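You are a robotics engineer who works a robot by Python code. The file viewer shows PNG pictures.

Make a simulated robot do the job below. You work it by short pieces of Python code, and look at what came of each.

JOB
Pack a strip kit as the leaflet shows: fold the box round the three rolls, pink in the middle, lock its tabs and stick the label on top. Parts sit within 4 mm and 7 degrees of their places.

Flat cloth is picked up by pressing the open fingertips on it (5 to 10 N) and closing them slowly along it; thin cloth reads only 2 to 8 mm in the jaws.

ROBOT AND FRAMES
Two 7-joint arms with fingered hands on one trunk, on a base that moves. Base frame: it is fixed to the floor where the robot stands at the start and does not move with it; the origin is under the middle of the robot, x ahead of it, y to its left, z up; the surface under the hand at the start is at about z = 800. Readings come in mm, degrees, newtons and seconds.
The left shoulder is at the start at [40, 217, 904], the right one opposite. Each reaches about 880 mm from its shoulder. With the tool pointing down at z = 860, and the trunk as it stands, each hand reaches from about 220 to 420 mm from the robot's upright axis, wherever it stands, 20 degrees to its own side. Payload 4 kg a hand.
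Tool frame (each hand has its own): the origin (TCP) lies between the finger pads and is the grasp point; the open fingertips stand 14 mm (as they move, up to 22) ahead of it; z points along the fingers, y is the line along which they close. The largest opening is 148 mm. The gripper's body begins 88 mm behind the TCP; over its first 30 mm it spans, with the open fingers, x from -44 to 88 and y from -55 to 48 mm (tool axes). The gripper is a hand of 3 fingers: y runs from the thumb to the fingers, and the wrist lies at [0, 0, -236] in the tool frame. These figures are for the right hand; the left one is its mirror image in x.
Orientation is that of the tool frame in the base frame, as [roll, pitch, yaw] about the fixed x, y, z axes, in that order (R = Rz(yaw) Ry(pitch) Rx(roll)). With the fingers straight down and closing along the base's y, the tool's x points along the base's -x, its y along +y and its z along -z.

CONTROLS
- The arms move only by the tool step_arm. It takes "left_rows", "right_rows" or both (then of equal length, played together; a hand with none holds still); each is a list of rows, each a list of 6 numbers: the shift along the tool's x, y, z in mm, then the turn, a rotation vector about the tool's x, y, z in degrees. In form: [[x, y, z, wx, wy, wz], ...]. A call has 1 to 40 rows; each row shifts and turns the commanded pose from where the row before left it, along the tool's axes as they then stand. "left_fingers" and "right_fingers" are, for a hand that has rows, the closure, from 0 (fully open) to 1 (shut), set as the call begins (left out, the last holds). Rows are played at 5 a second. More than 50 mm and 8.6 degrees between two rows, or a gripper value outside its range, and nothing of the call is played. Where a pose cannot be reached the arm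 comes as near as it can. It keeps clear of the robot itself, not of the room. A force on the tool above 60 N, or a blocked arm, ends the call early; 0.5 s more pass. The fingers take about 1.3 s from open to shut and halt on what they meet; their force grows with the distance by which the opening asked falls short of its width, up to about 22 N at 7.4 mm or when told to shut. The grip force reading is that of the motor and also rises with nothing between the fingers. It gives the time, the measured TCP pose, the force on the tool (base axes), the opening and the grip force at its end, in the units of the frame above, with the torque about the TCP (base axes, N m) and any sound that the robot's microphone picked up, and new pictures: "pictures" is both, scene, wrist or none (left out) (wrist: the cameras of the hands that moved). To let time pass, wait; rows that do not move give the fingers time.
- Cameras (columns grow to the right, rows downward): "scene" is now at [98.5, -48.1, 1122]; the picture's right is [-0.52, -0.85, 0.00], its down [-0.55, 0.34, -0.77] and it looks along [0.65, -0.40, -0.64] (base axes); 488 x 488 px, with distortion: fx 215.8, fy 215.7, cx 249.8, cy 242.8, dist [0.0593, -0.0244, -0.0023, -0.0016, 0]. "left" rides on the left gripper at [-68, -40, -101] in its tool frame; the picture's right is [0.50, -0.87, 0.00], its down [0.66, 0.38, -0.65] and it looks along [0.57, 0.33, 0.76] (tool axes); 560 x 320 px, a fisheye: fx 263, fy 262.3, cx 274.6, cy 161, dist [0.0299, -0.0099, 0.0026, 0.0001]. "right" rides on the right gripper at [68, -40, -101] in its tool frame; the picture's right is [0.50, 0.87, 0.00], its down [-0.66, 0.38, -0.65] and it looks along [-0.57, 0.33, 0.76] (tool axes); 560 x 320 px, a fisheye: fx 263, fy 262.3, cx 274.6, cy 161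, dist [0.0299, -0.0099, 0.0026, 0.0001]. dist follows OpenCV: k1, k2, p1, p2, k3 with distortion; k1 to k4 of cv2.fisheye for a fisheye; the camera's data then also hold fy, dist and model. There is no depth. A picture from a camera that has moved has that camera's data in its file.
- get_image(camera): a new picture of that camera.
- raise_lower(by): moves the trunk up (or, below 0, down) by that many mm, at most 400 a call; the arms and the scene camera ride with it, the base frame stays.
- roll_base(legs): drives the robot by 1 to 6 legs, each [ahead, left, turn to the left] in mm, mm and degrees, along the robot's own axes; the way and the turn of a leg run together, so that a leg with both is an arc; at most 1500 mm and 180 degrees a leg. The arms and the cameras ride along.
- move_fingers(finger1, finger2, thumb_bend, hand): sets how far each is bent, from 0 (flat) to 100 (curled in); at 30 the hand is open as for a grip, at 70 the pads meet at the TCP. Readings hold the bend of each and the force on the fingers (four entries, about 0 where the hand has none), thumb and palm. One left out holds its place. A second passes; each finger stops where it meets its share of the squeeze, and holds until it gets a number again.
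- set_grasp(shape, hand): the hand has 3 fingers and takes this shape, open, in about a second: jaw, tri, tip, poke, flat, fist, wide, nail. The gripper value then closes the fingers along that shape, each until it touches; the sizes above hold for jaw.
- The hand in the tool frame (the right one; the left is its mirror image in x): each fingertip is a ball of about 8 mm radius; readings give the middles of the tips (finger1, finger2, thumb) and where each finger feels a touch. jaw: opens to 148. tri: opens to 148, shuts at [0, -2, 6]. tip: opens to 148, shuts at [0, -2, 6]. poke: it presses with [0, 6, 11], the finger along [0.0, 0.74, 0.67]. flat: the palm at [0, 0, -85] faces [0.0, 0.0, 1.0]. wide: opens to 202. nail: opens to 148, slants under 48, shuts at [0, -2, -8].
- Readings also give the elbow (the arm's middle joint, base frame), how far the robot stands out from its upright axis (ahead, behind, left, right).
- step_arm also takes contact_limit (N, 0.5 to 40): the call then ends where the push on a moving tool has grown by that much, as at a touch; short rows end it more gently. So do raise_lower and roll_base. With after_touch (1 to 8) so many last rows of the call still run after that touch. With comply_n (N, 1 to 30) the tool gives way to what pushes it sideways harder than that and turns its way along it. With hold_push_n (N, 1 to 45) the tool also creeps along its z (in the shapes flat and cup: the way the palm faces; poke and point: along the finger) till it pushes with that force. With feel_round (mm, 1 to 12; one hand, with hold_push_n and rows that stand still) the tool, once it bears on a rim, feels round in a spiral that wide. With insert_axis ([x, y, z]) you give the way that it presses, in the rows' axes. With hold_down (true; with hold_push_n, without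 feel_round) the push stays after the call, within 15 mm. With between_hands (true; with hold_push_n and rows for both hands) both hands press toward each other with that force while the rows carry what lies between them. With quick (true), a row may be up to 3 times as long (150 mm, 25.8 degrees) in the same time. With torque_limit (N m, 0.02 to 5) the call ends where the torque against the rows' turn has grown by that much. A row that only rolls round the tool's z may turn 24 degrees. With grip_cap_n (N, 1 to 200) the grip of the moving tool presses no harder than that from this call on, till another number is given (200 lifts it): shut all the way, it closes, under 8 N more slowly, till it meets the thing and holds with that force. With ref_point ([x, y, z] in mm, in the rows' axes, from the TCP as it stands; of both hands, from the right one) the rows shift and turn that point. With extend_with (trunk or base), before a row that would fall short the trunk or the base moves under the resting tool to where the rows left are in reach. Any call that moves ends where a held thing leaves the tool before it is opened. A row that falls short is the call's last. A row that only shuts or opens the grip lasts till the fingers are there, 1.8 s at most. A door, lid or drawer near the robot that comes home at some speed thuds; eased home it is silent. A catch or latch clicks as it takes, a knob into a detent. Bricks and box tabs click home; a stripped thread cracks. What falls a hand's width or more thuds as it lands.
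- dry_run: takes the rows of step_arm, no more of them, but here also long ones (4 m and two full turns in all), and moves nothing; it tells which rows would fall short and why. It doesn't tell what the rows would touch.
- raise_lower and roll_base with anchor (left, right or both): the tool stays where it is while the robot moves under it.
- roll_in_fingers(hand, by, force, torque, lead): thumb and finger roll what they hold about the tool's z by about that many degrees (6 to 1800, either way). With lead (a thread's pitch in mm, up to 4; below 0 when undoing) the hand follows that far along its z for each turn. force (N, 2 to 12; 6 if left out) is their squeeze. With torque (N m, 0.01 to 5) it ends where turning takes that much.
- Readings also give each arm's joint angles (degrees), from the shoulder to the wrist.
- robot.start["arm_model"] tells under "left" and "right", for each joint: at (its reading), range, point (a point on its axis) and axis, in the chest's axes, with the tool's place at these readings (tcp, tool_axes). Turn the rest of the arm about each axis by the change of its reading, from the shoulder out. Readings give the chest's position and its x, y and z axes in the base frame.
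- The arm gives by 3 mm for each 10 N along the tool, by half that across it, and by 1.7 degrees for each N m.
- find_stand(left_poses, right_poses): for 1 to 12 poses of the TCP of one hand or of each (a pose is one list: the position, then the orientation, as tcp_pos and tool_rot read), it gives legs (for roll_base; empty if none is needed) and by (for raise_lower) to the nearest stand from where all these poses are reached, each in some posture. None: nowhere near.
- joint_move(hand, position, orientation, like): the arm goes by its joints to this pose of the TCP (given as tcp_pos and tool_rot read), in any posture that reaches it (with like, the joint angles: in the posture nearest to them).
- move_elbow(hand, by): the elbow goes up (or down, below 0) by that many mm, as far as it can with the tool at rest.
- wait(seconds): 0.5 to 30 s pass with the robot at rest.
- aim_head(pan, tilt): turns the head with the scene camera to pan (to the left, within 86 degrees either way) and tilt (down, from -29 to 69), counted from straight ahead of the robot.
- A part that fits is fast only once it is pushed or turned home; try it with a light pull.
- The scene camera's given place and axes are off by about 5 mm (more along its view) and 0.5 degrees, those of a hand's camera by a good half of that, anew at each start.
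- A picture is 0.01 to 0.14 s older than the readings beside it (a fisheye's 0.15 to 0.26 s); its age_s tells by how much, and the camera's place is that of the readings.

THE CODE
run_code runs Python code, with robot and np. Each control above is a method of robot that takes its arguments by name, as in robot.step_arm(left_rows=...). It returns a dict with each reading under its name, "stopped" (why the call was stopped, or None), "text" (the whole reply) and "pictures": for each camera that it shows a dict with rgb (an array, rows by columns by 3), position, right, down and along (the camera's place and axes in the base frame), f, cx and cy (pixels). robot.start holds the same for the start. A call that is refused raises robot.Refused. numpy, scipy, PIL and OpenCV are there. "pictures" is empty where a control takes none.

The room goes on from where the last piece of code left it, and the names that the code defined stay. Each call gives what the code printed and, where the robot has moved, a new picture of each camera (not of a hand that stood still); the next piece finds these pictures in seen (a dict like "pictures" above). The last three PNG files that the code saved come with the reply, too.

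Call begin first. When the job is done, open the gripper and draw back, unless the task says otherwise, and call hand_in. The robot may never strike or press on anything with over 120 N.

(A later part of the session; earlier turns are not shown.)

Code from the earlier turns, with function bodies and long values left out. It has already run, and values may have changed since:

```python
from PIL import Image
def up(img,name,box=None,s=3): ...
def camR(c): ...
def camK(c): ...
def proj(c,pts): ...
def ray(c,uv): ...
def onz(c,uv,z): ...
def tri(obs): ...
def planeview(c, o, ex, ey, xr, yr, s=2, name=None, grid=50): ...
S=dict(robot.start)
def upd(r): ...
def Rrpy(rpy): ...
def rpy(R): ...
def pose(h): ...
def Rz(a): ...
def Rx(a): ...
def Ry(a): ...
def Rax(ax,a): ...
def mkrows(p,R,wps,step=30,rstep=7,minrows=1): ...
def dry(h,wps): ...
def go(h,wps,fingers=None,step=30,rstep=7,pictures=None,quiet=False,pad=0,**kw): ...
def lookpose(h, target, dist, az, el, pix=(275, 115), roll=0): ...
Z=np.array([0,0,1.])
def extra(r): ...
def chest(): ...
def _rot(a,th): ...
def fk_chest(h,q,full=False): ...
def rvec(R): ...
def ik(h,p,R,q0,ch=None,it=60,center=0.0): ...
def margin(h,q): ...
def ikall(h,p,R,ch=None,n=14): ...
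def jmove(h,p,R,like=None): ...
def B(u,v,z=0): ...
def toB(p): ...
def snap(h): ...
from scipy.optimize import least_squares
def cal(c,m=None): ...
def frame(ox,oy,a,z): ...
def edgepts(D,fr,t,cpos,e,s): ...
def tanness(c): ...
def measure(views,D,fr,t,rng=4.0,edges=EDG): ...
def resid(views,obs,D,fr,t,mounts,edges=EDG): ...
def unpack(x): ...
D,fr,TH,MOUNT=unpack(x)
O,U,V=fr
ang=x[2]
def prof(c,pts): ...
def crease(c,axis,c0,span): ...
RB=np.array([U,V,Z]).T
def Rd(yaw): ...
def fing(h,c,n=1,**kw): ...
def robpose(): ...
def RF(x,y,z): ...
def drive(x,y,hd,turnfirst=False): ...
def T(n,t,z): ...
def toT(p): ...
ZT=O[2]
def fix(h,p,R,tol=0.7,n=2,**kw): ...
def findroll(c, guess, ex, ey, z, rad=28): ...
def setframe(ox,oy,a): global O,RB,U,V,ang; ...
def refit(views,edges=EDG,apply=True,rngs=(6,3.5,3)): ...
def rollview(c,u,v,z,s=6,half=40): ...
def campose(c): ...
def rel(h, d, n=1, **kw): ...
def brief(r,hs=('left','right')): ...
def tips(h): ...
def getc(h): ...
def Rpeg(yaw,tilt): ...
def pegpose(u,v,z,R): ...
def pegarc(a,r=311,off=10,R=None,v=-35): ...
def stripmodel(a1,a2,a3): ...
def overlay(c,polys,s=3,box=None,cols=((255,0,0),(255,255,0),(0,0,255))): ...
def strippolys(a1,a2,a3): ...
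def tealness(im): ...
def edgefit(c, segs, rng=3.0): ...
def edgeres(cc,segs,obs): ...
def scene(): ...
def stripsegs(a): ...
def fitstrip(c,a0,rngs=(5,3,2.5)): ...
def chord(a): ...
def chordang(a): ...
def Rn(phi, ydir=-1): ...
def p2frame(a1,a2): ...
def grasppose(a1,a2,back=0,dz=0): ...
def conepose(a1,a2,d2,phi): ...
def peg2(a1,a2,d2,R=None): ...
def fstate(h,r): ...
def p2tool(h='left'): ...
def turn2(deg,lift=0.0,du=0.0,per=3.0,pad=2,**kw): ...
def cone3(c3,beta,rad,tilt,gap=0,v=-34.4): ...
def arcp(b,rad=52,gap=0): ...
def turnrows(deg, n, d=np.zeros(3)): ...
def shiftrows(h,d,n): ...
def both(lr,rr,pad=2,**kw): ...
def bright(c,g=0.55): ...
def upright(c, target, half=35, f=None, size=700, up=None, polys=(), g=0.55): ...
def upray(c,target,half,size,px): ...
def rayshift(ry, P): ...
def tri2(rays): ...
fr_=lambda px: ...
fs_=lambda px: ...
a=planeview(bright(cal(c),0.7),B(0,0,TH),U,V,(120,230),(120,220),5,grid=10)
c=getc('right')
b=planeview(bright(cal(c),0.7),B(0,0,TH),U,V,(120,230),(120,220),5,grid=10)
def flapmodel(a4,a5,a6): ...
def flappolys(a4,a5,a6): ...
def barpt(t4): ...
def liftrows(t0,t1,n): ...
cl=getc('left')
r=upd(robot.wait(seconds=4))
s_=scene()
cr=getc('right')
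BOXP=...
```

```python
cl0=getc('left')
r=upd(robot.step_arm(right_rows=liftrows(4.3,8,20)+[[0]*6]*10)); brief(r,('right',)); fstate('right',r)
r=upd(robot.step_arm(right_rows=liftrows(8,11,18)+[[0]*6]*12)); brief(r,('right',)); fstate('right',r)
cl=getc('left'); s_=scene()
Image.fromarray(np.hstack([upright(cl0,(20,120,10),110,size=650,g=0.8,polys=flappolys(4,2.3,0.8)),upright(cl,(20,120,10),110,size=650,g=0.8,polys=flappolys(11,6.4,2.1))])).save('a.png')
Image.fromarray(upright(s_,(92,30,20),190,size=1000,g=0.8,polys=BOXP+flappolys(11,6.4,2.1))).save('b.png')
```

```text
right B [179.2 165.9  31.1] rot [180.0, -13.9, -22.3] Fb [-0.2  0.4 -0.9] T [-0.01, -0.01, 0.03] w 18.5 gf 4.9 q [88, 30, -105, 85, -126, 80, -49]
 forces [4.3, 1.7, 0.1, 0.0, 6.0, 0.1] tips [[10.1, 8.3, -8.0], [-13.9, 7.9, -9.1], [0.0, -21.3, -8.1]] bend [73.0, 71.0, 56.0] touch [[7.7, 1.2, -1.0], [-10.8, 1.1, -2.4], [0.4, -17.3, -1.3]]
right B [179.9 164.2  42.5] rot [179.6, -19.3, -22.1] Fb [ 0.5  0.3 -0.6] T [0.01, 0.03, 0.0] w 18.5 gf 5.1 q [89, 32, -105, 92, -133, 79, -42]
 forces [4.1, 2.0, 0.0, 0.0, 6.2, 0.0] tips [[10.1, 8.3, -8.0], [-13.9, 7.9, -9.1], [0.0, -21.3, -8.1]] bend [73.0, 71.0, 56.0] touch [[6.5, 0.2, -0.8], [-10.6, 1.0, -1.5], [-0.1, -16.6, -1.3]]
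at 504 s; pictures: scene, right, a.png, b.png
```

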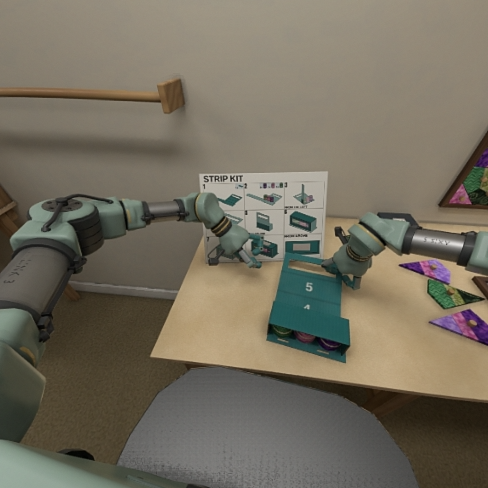

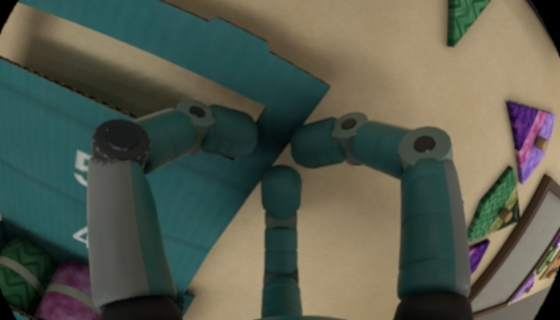

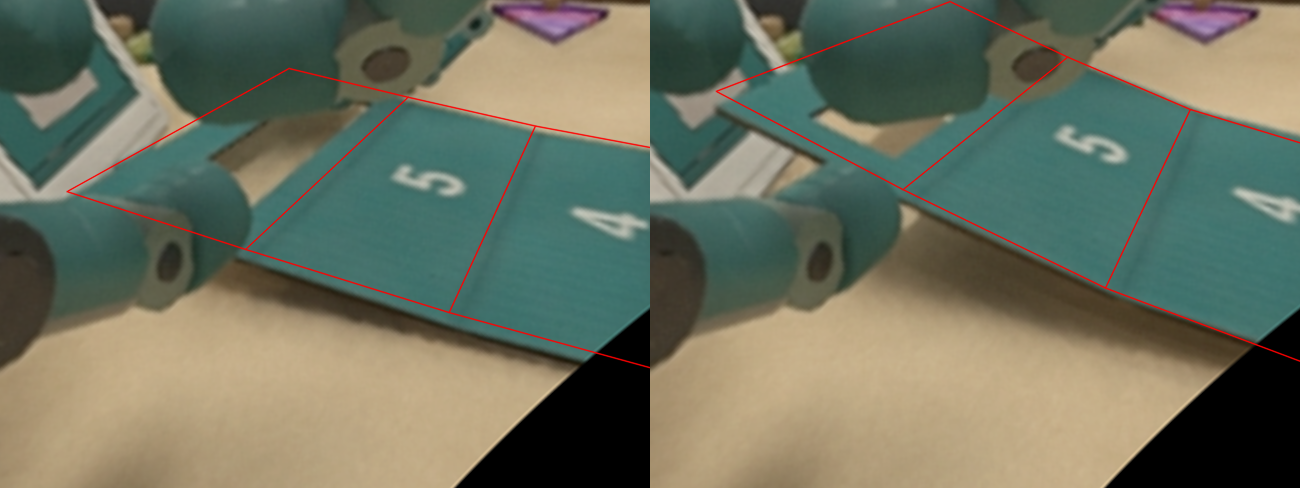

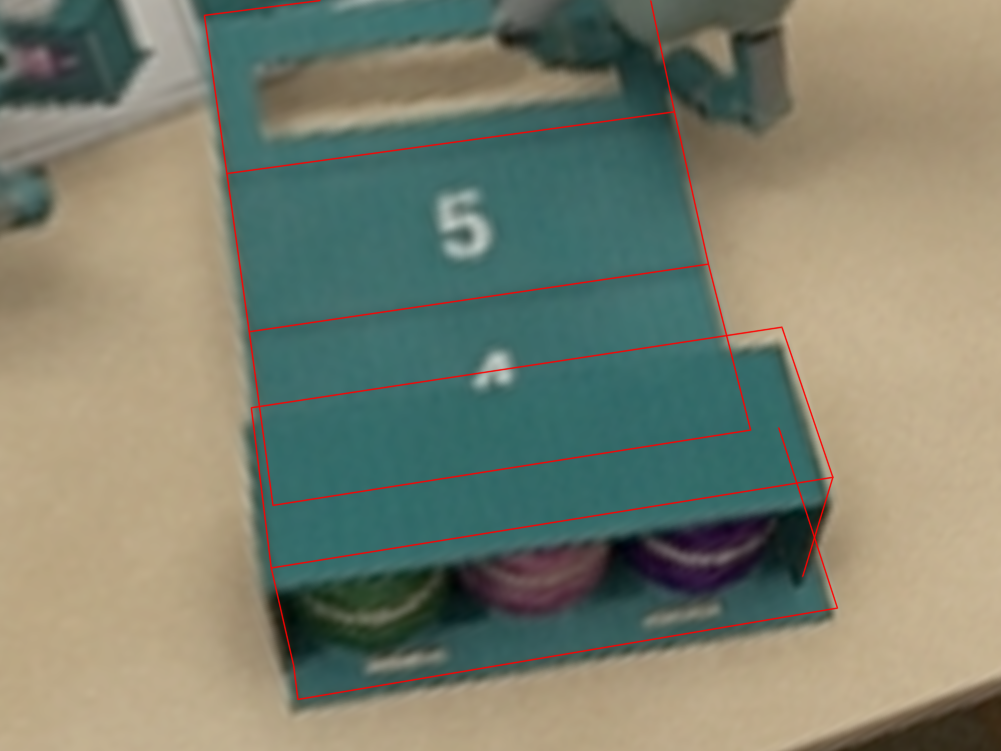

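```python
Rq40=Rpeg(0,41)
r=go('left',[pegpose(-40,120,35,Rq40),pegpose(-30,122,16,Rq40)],step=8,contact_limit=2); print(tips('left'))
cl0=getc('left')
assert not r['stopped']
r=go('left',[pegpose(11,122,16,Rq40)],step=5,contact_limit=2); print(tips('left')); fstate('left',r)
cl=getc('left'); s_=scene()
Image.fromarray(np.hstack([upright(cl0,(0,125,25),70,size=650,g=0.7),upright(cl,(0,125,25),70,size=650,g=0.7)])).save('a.png')
Image.fromarray(upright(s_,(50,60,20),190,size=1000,g=0.8)).save('b.png')
```

```text
left B [-34.4 123.1  18.9] rot [138.8, -0.3, -22.2] Fb [0.3 0.1 0.7] T [-0.01, 0.01, -0.01] w 0.0 gf 0.0 q [79, 27, -100, 68, -69, 60, 92]
[[-48.9 105.4  48.1]
 [-49.6 138.7  49. ]
 [-30.2 122.5  14.9]]
left B [  6.6 121.3  19.1] rot [139.1, 0.4, -22.3] Fb [ 0.1 -0.6  0.2] T [-0.01, -0.05, 0.03] w 0.0 gf 0.0 q [79, 22, -101, 68, -70, 58, 97]
[[ -7.8 104.   48.6]
 [ -6.2 137.7  49.4]
 [ 10.9 120.6  15.1]]
 forces [0.0, 0.8, 0.1, 0.0, 0.0, 0.0] tips [[-17.5, 8.4, -31.6], [16.2, 10.2, -31.4], [-0.6, 0.6, 5.8]] bend [78.0, 78.0, 90.0] touch [None, [36.4, 14.6, -19.3], None]
at 510 s; pictures: scene, left, a.png, b.png
```

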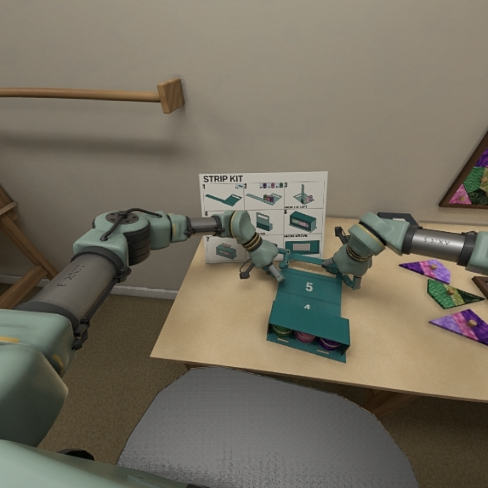

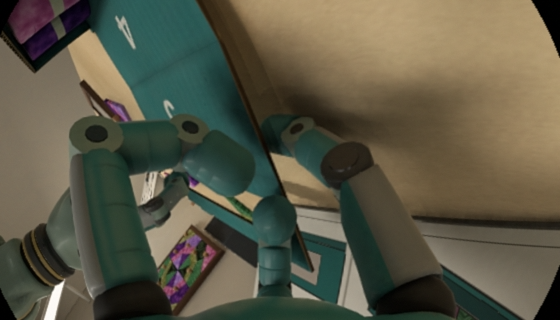

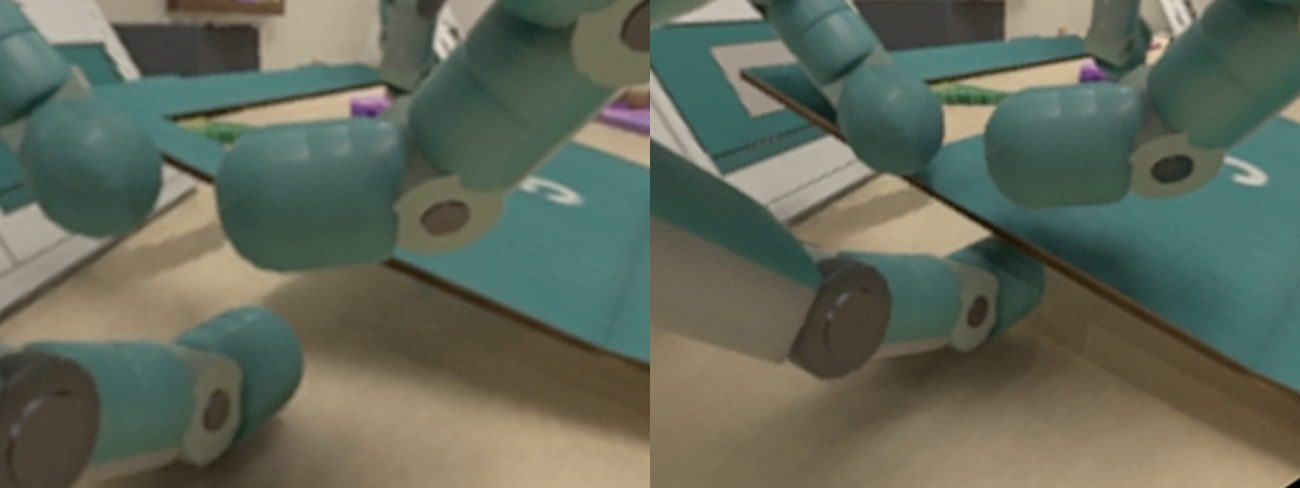

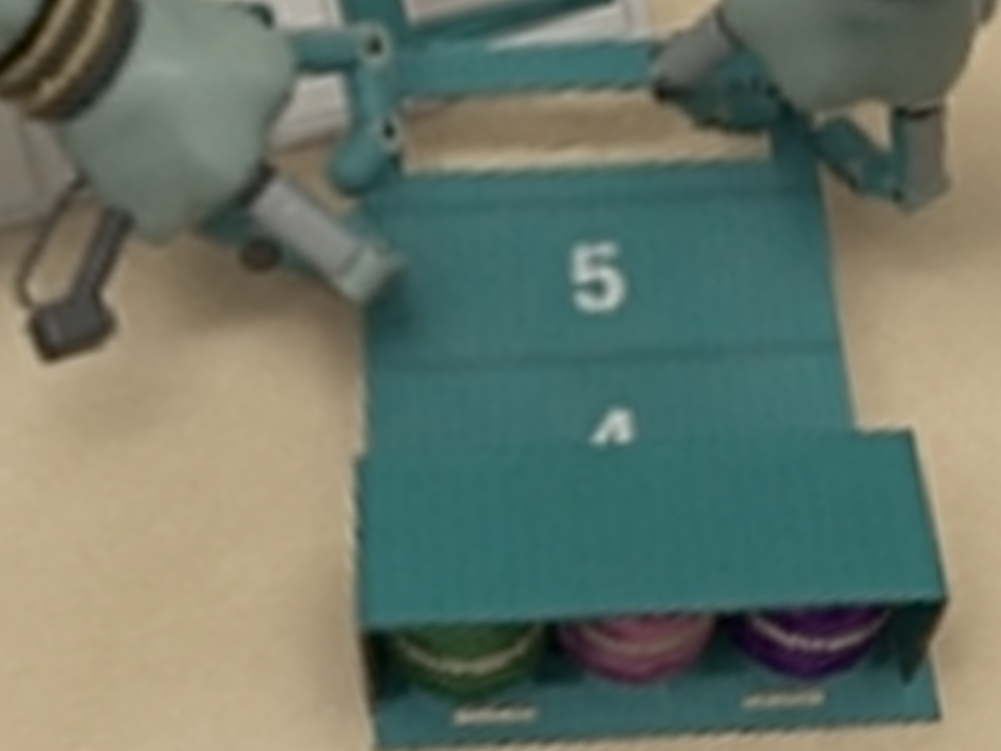

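```python
def Rside(t,roll=0): return Rax(U,roll)@Rpeg(0,t)
r=go('left',[pegpose(12,121,19,Rside(43,14))],step=3,rstep=3,pad=2); fstate('left',r); print(tips('left')[2])
r=upd(robot.step_arm(right_rows=liftrows(11,10,4)+[[0]*6]*2)); fstate('left',r)
r=fing('right',0.72,3); fstate('right',r); fstate('left',r)
p,R=pose('right'); r=rel('right',-R[:,2]*30,5); r=rel('right',60*Z+20*U,4,pad=1); brief(r); fstate('left',r)
cl=getc('left'); s_=scene()
Image.fromarray(upright(cl,(0,125,25),70,size=650,g=0.7)).save('a.png')
Image.fromarray(upright(s_,(92,30,20),190,size=1000,g=0.8,polys=BOXP)).save('b.png')
```

```text
left B [  7.  120.5  21.9] rot [137.2, -14.1, -22.0] Fb [-1.2 -0.   0.2] T [-0.02, 0.01, 0.0] w 0.0 gf 0.0 q [78, 28, -102, 82, -78, 38, 106]
 forces [0.0, 0.0, 0.0, 0.0, 0.1, 0.0] tips [[-17.5, 8.4, -31.6], [16.5, 9.8, -32.4], [-0.6, 0.6, 5.8]] bend [78.0, 77.0, 90.0] touch None
[ 11.4 120.8  18. ]
 forces [0.0, 0.0, 0.0, 0.0, 0.0, 0.0] tips [[-17.5, 8.4, -31.6], [16.5, 9.8, -32.4], [-0.6, 0.6, 5.8]] bend [78.0, 77.0, 90.0] touch None
 forces [0.0, 0.1, 0.0, 0.0, 0.0, 0.1] tips [[25.0, 14.2, -8.1], [-24.8, 13.9, -8.3], [0.4, -29.5, -7.5]] bend [63.0, 63.0, 52.0] touch None
 forces [0.0, 0.0, 0.1, 0.1, 0.6, 0.0] tips [[-17.5, 8.4, -31.6], [16.5, 9.8, -32.4], [-0.6, 0.6, 5.8]] bend [78.0, 77.0, 89.0] touch [None, None, [0.0, 1.1, -2.3]]
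left B [  7.3 120.4  21.9] rot [137.2, -14.2, -22.0] Fb [ 0.2 -0.9 -1.5] T [0.0, -0.01, -0.01] w 0.0 gf 0.2 q [78, 28, -102, 82, -78, 38, 107]
right B [200.3 154.2 129.4] rot [179.7, -17.5, -22.1] Fb [ 0.7 -0.3 -0.2] T [-0.01, 0.01, 0.0] w 41.2 gf 0.1 q [99, 36, -104, 96, -126, 87, -49]
 forces [0.1, 0.0, 0.0, 0.0, 0.6, 0.0] tips [[-17.5, 8.4, -31.6], [16.5, 9.8, -32.4], [-0.6, 0.6, 5.8]] bend [78.0, 77.0, 89.0] touch [None, None, [0.1, 3.4, -2.3]]
at 518 s; pictures: scene, right, left, a.png, b.png
```

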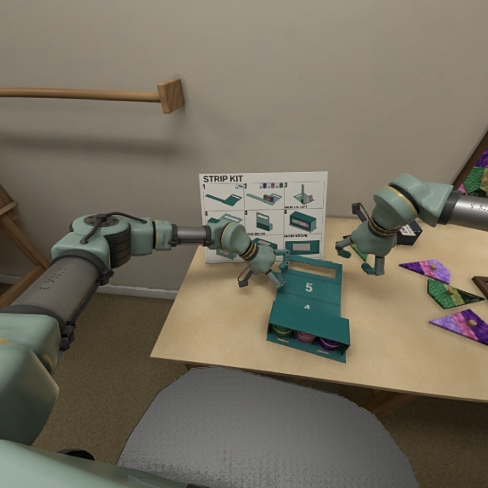

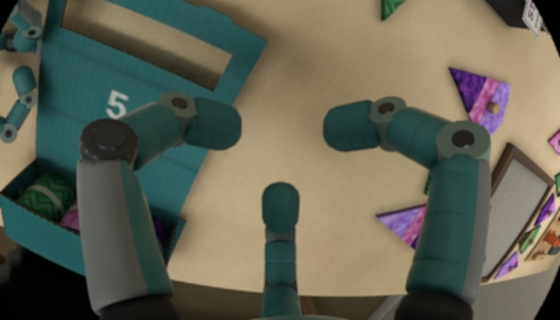

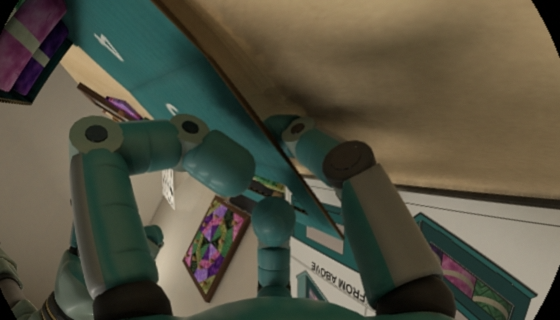

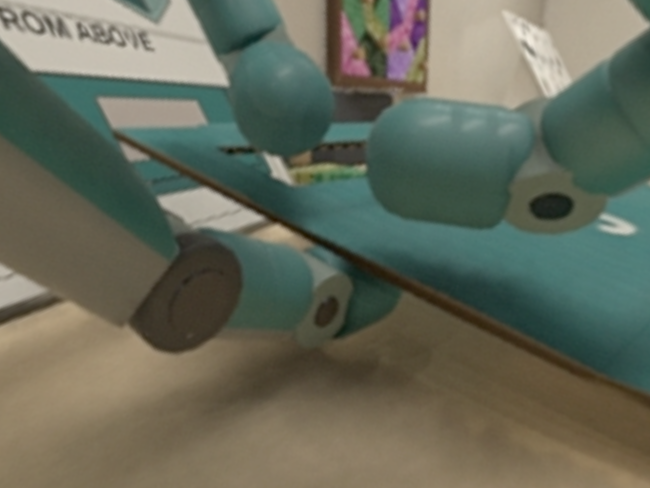

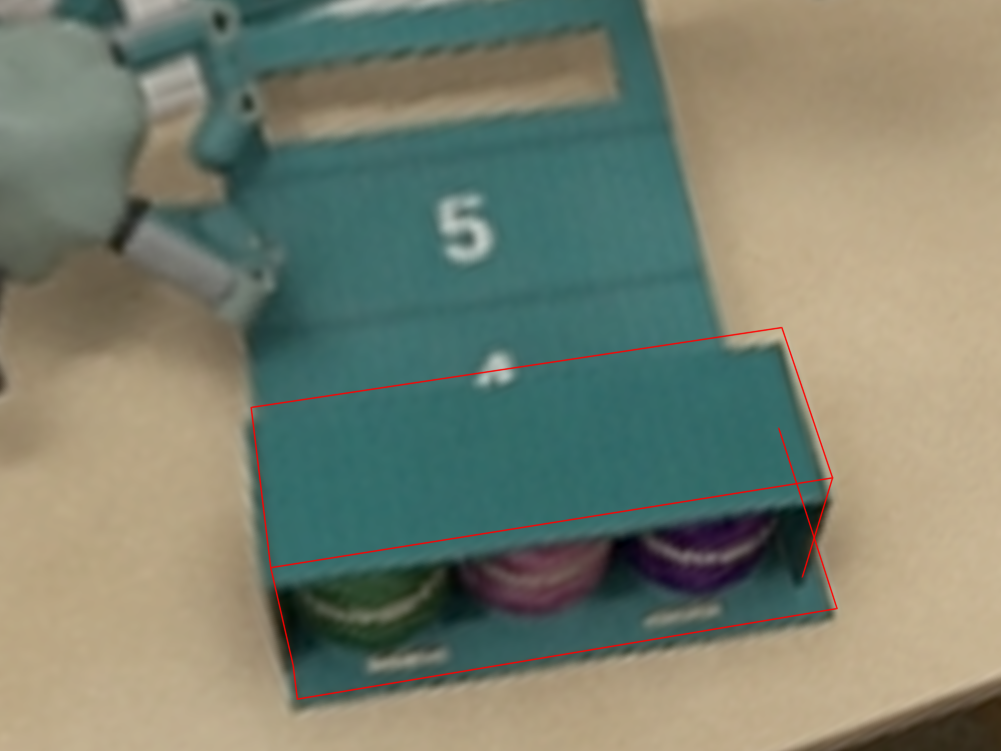

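```python
upd(robot.set_grasp(shape='jaw',hand='right'))
def Rhold(pitch):
    s,c_=np.sin(np.radians(pitch)),np.cos(np.radians(pitch)); z=-c_*U-s*Z; y=s*U-c_*Z
    return np.array([np.cross(y,z),y,z]).T
RH=Rhold(22); THB=np.array([0,-37,6.])
def holdpose(u,v,z): return (B(u,v,z)-RH@THB,RH)
wp=[(B(270,40,150),Rhold(55)),holdpose(225,-50,125)]
print(dry('right',wp+[holdpose(181,-50,75)]))
r=go('right',wp,step=30,fingers=0.6,grip_cap_n=200,pad=2); print(tips('right'))
cr=getc('right')
Image.fromarray(upright(cr,(170,-30,40),90,size=900,g=0.7,polys=BOXP)).save('a.png')
```

```text
every row is in reach
right fingertips at the last pose, as now bent (base frame): [[316.0, -383.0, 803.0], [184.0, -330.0, 803.0], [267.0, -314.0, 917.0]]
right B [244.7 -49.3  92.9] rot [-112.0, -0.1, -22.3] Fb [-0.1 -0.   0.2] T [0.02, 0.02, 0.02] w 57.9 gf 0.1 q [53, 75, -79, 107, -43, 55, -114]
[[246.  -16.8  73.3]
 [245.3 -81.   72.7]
 [225.2 -49.4 126.1]]
at 522 s; pictures: scene, right, a.png
```

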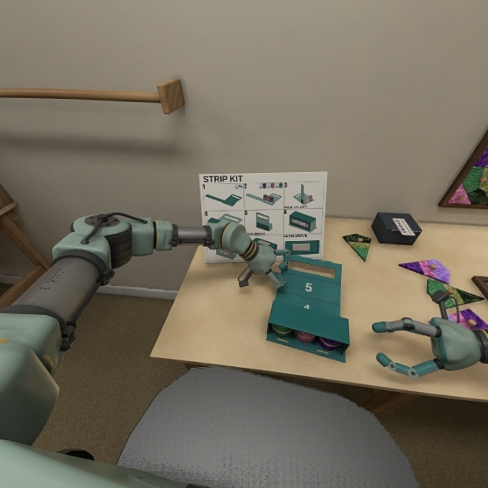

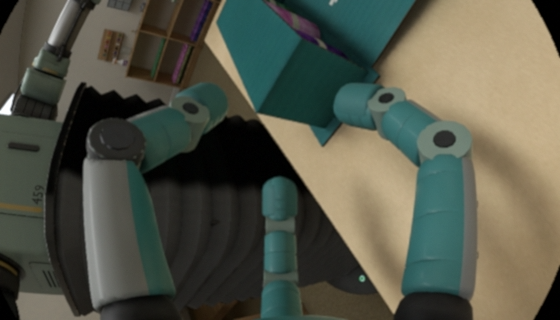

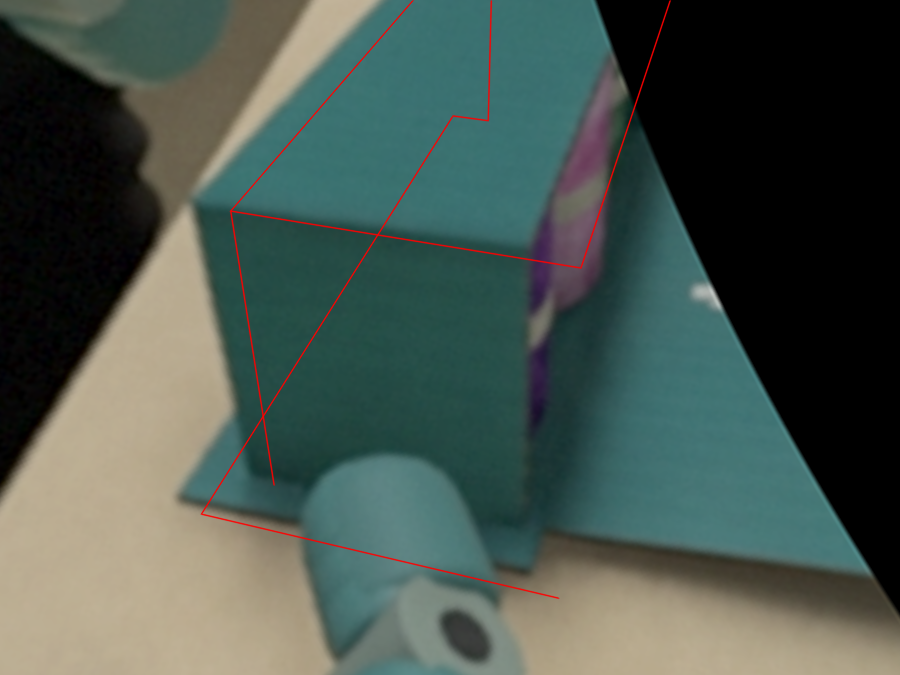

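```python
def hit(ry,ax,val): o,v=ry; return o+v*(val-o[ax])/v[ax]
f=lambda px: upray(cr,(170,-30,40),90,900,px)
print('base corner',hit(f((180,499)),2,0)); print('top front',hit(f((193,201)),2,73.5),'top back',hit(f((531,246)),2,77), 'base back',hit(f((531,572)),2,4))
```

```text
base corner [193.2 -85.    0. ]
top front [185.6 -72.8  73.5] top back [188.  -11.3  77. ] base back [194.1  -6.1   4. ]
at 522 s; pictures: none, as the robot has not moved
```

```python
r=go('right',[holdpose(180,-54,110),holdpose(179,-54,90)],step=10,contact_limit=3,quiet=True); print(tips('right')[2],r['stopped'])
r=rel('right',-12*Z,12,contact_limit=4,pad=2); brief(r,('right',)); fstate('right',r); print(tips('right')[2])
for i in range(5):
    if S['right_finger forces'][4]>11.5: break
    r=rel('right',-2.0*Z,3,contact_limit=8,pad=3); print(RB.T@np.array(S['right_wrist_force']),S['right_finger forces'],tips('right')[2],r['stopped'])
fstate('right',r); fstate('left',r)
cr=getc('right'); s_=scene()
Image.fromarray(upright(cr,(170,-30,40),90,size=800,g=0.7,polys=BOXP)).save('a.png')
Image.fromarray(upright(s_,(110,0,20),170,size=900,g=0.8,polys=BOXP)).save('b.png')
```

```text
[178.4 -55.5  90.5] None
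right B [198.2 -54.5  45.5] rot [-111.8, 0.0, -21.7] Fb [-0.3  1.3  1.1] T [0.02, -0.04, -0.01] w 60.2 gf 0.0 q [50, 68, -82, 107, -43, 46, -113]
 forces [0.0, 0.1, 0.1, 0.0, 1.1, 0.0] tips [[32.5, 18.7, 6.2], [-31.7, 18.9, 6.9], [-0.1, -38.1, 5.6]] bend [54.0, 54.0, 53.0] touch [None, None, [-0.4, -32.1, 7.5]]
[178.9 -54.7  78.8]
[-0.5  0.8  3.7] [0.0, 0.1, 0.1, 0.0, 3.5, 0.0] [176.5 -53.3  79.3] None
[-0.6  2.2  5.4] [0.0, 0.0, 0.1, 0.1, 5.8, 0.0] [177.7 -53.3  76.9] None
[-0.1  2.4  7.7] [0.0, 0.0, 0.0, 0.1, 8.0, 0.0] [177.  -52.7  75.9] None
[ 0.4  1.4 12. ] [0.1, 0.0, 0.0, 0.0, 12.3, 0.1] [176.8 -52.4  77.6] None
 forces [0.1, 0.0, 0.0, 0.0, 12.3, 0.1] tips [[32.5, 18.7, 6.2], [-31.7, 18.9, 6.9], [0.3, -39.5, 5.9]] bend [54.0, 54.0, 54.0] touch [None, None, [0.0, -33.9, 8.6]]
 forces [0.0, 0.0, 0.1, 0.0, 0.9, 0.1] tips [[-17.5, 8.4, -31.6], [16.5, 9.8, -32.4], [-0.2, 0.1, 6.2]] bend [78.0, 77.0, 90.0] touch [None, None, [-0.1, -2.1, -5.5]]
at 534 s; pictures: scene, right, a.png, b.png
```

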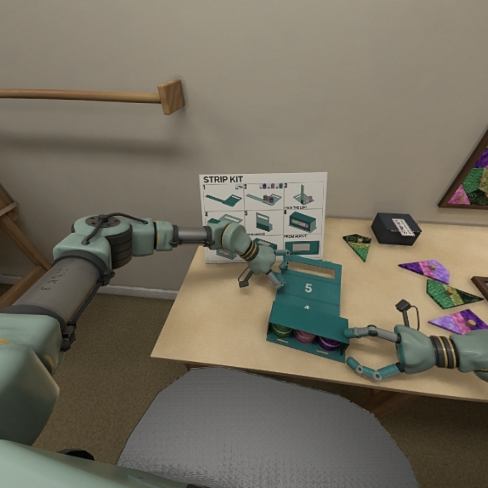

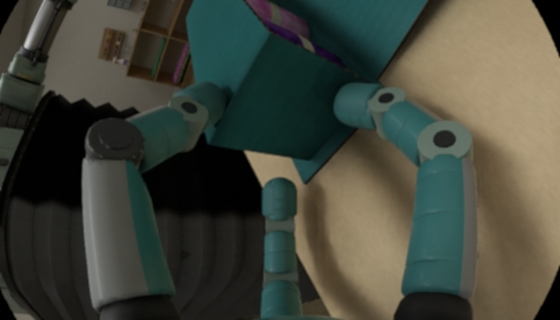

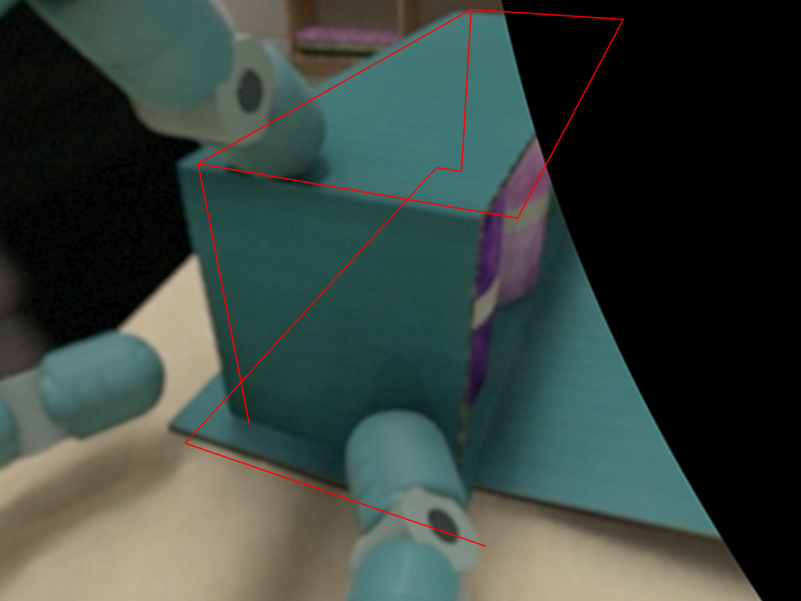

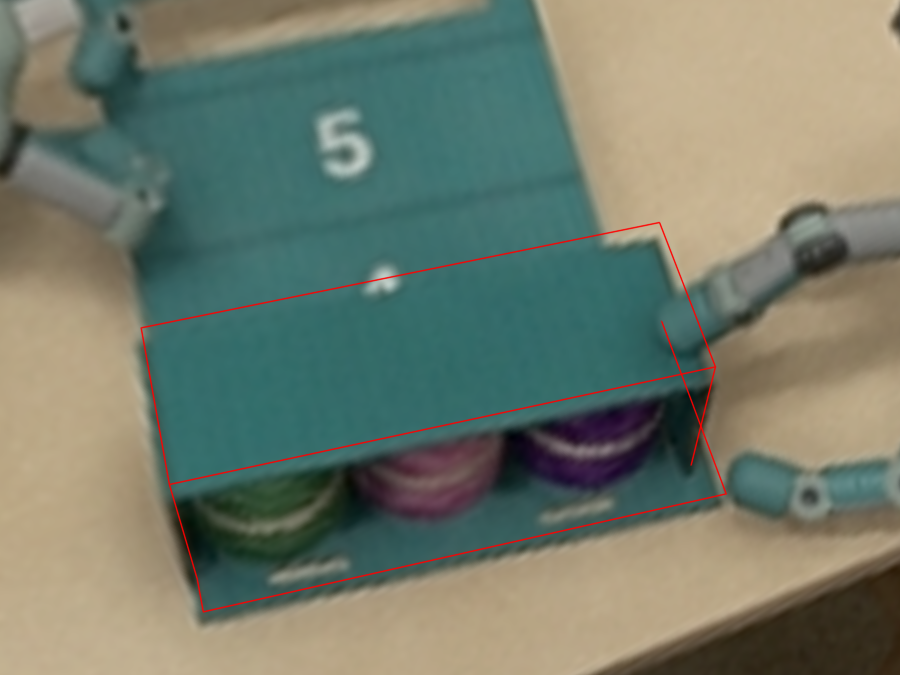

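```python
f=lambda px: upray(s_,(110,0,20),170,900,px)
a_,b_=hit(f((200,623)),2,0),hit(f((722,506)),2,0); print(a_,b_)
def reframe(a_,b_):
    d=b_-a_; da=np.degrees(np.arctan2(d[1],d[0])); mid=(a_+b_)/2
    o=mid-Rz(da)@np.array([97.85,-78.6,0]); o=B(o[0],o[1]); print('frame shift',toB(o),da); setframe(o[0],o[1],ang+da)
reframe(a_,b_)
def flapsegs(a):
    p=flapmodel(*a); s=[((u,p[i][0],p[i][1]),(u,p[i+1][0],p[i+1][1]),(sg*4,0,0)) for i in range(3) for u,sg in((0,1),(184.3,-1))]
    d=(p[3]-p[2])/70; s.append(((60,p[3][0],p[3][1]),(125,p[3][0],p[3][1]),(0,-4*d[0],-4*d[1]))); return s
def flappt(a,d,off):
    # point at arc length d from crease 4, 'off' mm outside the mid-plane
    p=flapmodel(*a); L=[0,72.5,140.2,210.4]; i=min(2,int(np.searchsorted(L,d))-1); t_=(p[i+1]-p[i])/(L[i+1]-L[i]); n=np.array([-t_[1],t_[0]])
    return p[i]+t_*(d-L[i])-off*n
print(tips('left')[2],[flappt((a,a*0.42,0),126,9.5) for a in(9,10,11,12)])
PEG=np.array([0,0.6,5.8])
def lpeg(a,d,t,roll,u=11): q=flappt(a,d,9.5); return pegpose(u,q[0],q[1],Rside(t,roll))
path1=[lpeg((15,6,0),128,46,18),lpeg((22,8,0),130,52,24),lpeg((30,8,0),134,58,28)]
path2=[lpeg((40,9,1),150,66,28),lpeg((50,10,2),170,74,24),lpeg((62,11,3),185,80,15),lpeg((75,12,4),185,80,5),lpeg((88,12,4),185,80,0)]
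print(dry('left',path1+path2+[lpeg((90,30,9),185,80,0),lpeg((90,60,9),185,75,0)]))
r=go('left',path1,step=2.2,rstep=2,pad=3); fstate('left',r); fstate('right',r)
s_=scene(); cr=getc('right')
Image.fromarray(upright(s_,(92,30,40),190,size=1000,g=0.8,polys=BOXP+flappolys(30,8,0))).save('b.png')
```

```text
[ -1.7 -82.7   0. ] [192.7 -83.2   0. ]
frame shift [-2.2 -4.1  0. ] -0.13827781568516426
[ 14.6 124.8  17.4] [array([125.9,  15.4]), array([125.6,  18. ]), array([125.3,  20.6]), array([124.9,  23.2])]
every row is in reach
left fingertips at the last pose, as now bent (base frame): [[276.0, -112.0, 951.0], [307.0, -125.0, 952.0], [278.0, -150.0, 932.0]]
left B [  4.7 116.2  71.2] rot [121.6, -27.7, -22.0] Fb [-0.3  0.7 -0.8] T [0.01, -0.02, 0.04] w 0.0 gf 0.1 q [66, 36, -85, 87, -68, 36, 80]
 forces [0.0, 0.0, 0.0, 0.0, 1.0, 0.1] tips [[-17.5, 8.4, -31.6], [16.5, 9.8, -32.4], [-0.2, 0.1, 6.2]] bend [78.0, 77.0, 91.0] touch [None, None, [-0.8, 6.1, 3.4]]
 forces [0.0, 0.1, 0.1, 0.1, 13.0, 0.1] tips [[32.5, 18.7, 6.2], [-31.7, 18.9, 6.9], [-0.1, -38.5, 6.2]] bend [54.0, 54.0, 54.0] touch [None, None, [0.0, -33.2, 7.8]]
at 540 s; pictures: scene, left, b.png
```

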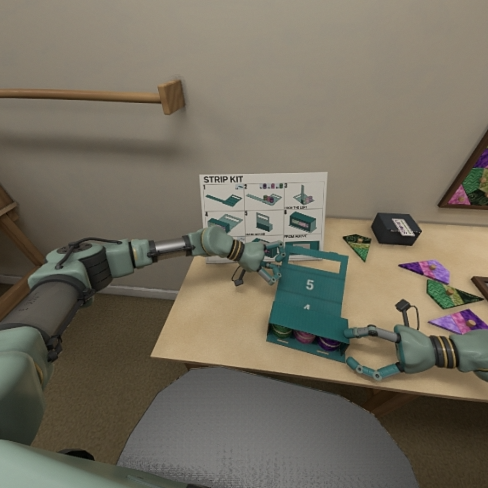

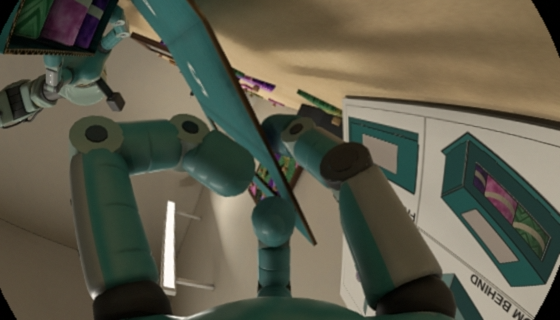

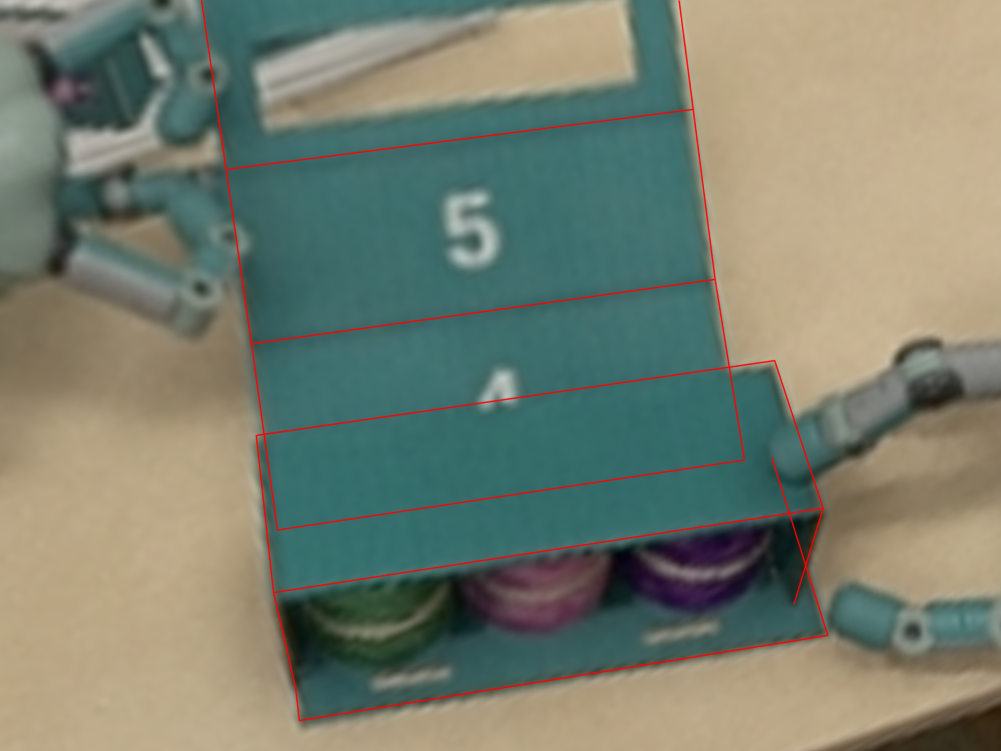

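```python
r=go('left',path2[:3],step=3.5,rstep=2,pad=2); fstate('left',r); fstate('right',r)
s1=scene()
ok=S['left_finger forces'][4]>0.2 and S['right_finger forces'][4]>8
if ok:
    r=go('left',path2[3:],step=3.5,rstep=2,pad=4); fstate('left',r); fstate('right',r)
s_=scene(); cr=getc('right')
Image.fromarray(np.hstack([upright(s1,(92,0,90),200,size=700,g=0.8,polys=BOXP+flappolys(62,11,3)),upright(s_,(92,0,90),200,size=700,g=0.8,polys=BOXP+flappolys(88,12,4))])).save('b.png')
Image.fromarray(upright(cr,(180,-20,45),80,size=800,g=0.7,polys=BOXP+flappolys(88,12,4))).save('a.png')
```

```text
left B [  6.   74.6 172. ] rot [100.1, -15.5, -22.8] Fb [-0.6 -0.5  0. ] T [0.03, 0.01, 0.0] w 0.0 gf 0.0 q [62, 38, -71, 87, -50, 55, 68]
 forces [0.1, 0.0, 0.0, 0.0, 0.6, 0.1] tips [[-17.5, 8.4, -31.6], [16.8, 8.4, -34.1], [-0.2, 1.0, 6.0]] bend [78.0, 78.0, 91.0] touch [None, None, [-5.9, 4.3, 5.4]]
 forces [0.0, 0.1, 0.0, 0.0, 12.9, 0.0] tips [[32.5, 18.7, 6.2], [-31.7, 18.9, 6.9], [-0.1, -38.5, 6.2]] bend [54.0, 54.0, 54.0] touch [None, None, [-0.9, -33.2, 7.6]]
left B [  4.9 -12.9 184.7] rot [100.1, -0.1, -22.3] Fb [-1.3  1.2  0.4] T [-0.03, -0.01, 0.0] w 0.0 gf 0.1 q [62, 48, -76, 107, -47, 44, 91]
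 forces [0.0, 0.1, 0.0, 0.0, 0.8, 0.1] tips [[-17.5, 8.4, -31.6], [16.8, 8.4, -34.1], [0.1, -0.8, 4.9]] bend [78.0, 78.0, 88.0] touch [None, None, [-7.4, -16.9, -4.6]]
 forces [0.0, 0.0, 0.1, 0.1, 12.7, 0.0] tips [[32.5, 18.7, 6.2], [-31.7, 18.9, 6.9], [-0.1, -38.5, 6.2]] bend [54.0, 54.0, 54.0] touch [None, None, [-0.6, -33.3, 8.8]]
at 554 s; pictures: scene, left, b.png, a.png
```

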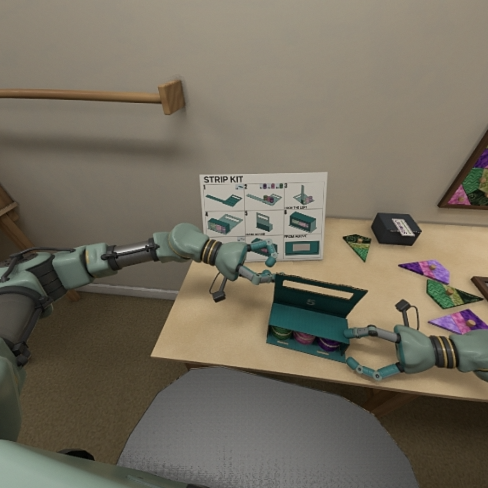

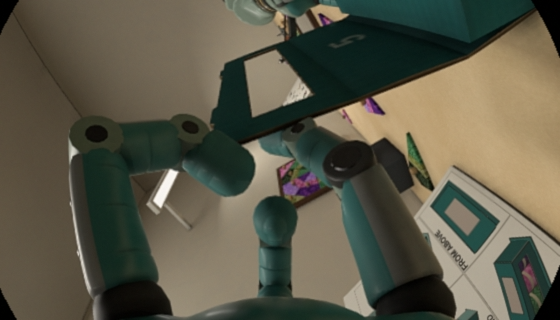

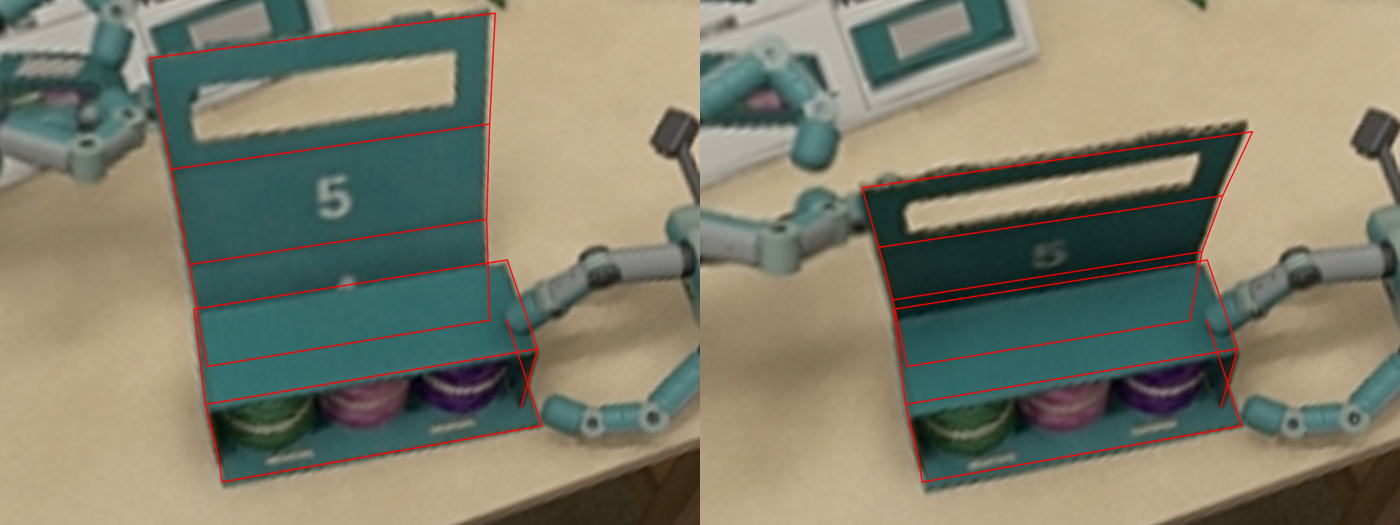

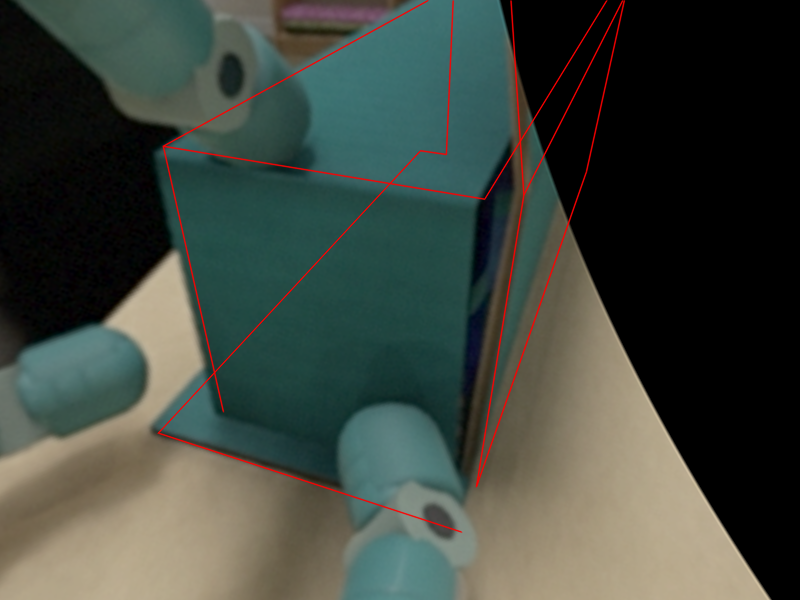

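```python
r=rel('right',-1.8*Z,3,contact_limit=9,pad=1); fstate('right',r)
def boxframe_scene(s_,extra_segs=()):
    segs=[((0,-78.6,0),(195.7,-78.6,0),(0,3,0)),((-1.5,-65.5,73),(-1.5,-3.3,73),(3,0,0)),((195.7,-78.6,TH),(195.7,-40,TH),(-3,0,0))]+list(extra_segs)
    for rg in(4,2.5):
        obs=edgefit(s_,segs,rg); o0=(O[0],O[1],ang); cc=cal(s_)
        def f(y):
            setframe(*y); r_=edgeres(cc,segs,obs); return np.r_[r_,(y[:2]-o0[:2])/30]
        s=least_squares(f,np.array(o0),loss='soft_l1',f_scale=0.3); setframe(*o0); o2,u2,v2=frame(*s.x,ZT)
        print('n',np.bincount([o[0] for o in obs],minlength=3).tolist(),'shift',toB(o2)[:2],'dang',round(s.x[2]-ang,2)); setframe(*s.x)
boxframe_scene(scene())
def lpeg2(a,d,R,u=9,ue=-1.5):
    p=flapmodel(*a); i=2 if d>140.2 else 1; t_=(p[i+1]-p[i]); t_/=np.linalg.norm(t_); nout=np.array([0,t_[1],-t_[0]])
    ax=RB.T@R@np.array([0,0.74,0.67]); s=np.linspace(0,45,46); us=u-s*ax[0]-ue; rho=8.5
    req=np.sqrt(np.clip(rho**2-np.clip(-us,0,None)**2,0,None))+1.5+s*(ax@nout); off=req[us>-rho].max()
    q=flappt(a,d,off); return pegpose(u,q[0],q[1],R)
print(tips('left')[2])
r=go('left',[lpeg2((90.5,22,7),187,Rside(80)),lpeg2((91,35,8),187,Rside(80))],step=4,rstep=2,pad=2); fstate('left',r); fstate('right',r)
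s_=scene(); cr=getc('right')
Image.fromarray(upright(s_,(92,-30,70),170,size=900,g=0.8,polys=BOXP+flappolys(91,35,8))).save('b.png')
Image.fromarray(upright(cr,(180,-20,55),80,size=800,g=0.7,polys=BOXP+flappolys(91,35,8))).save('a.png')
```

```text
forces [0.0, 0.0, 0.0, 0.0, 15.0, 0.0] tips [[32.5, 18.7, 6.2], [-31.7, 18.9, 6.9], [-0.2, -39.2, 6.6]] bend [54.0, 54.0, 53.0] touch [None, None, [0.0, -34.4, 7.3]]
n [17, 7, 3] shift [-0.8 -7.2] dang 1.77
n [24, 7, 2] shift [-0.  -0.5] dang 0.19
[ 12.5  -6.1 184. ]
left B [  3.  -60.7 175.5] rot [99.6, 0.0, -20.6] Fb [-2.5  1.2  0.5] T [-0.01, -0.01, -0.02] w 0.0 gf 0.1 q [58, 53, -78, 120, -47, 32, 95]
 forces [0.0, 0.1, 0.0, 0.0, 1.7, 0.0] tips [[-17.5, 8.4, -31.6], [16.8, 8.4, -34.1], [0.1, 0.0, 5.6]] bend [78.0, 78.0, 90.0] touch [None, None, [-4.1, -18.9, -1.7]]
 forces [0.1, 0.1, 0.0, 0.0, 17.4, 0.0] tips [[32.5, 18.7, 6.2], [-31.7, 18.9, 6.9], [-0.6, -37.9, 6.5]] bend [54.0, 54.0, 54.0] touch [None, None, [-0.4, -32.6, 7.8]]
at 559 s; pictures: scene, left, b.png, a.png
```

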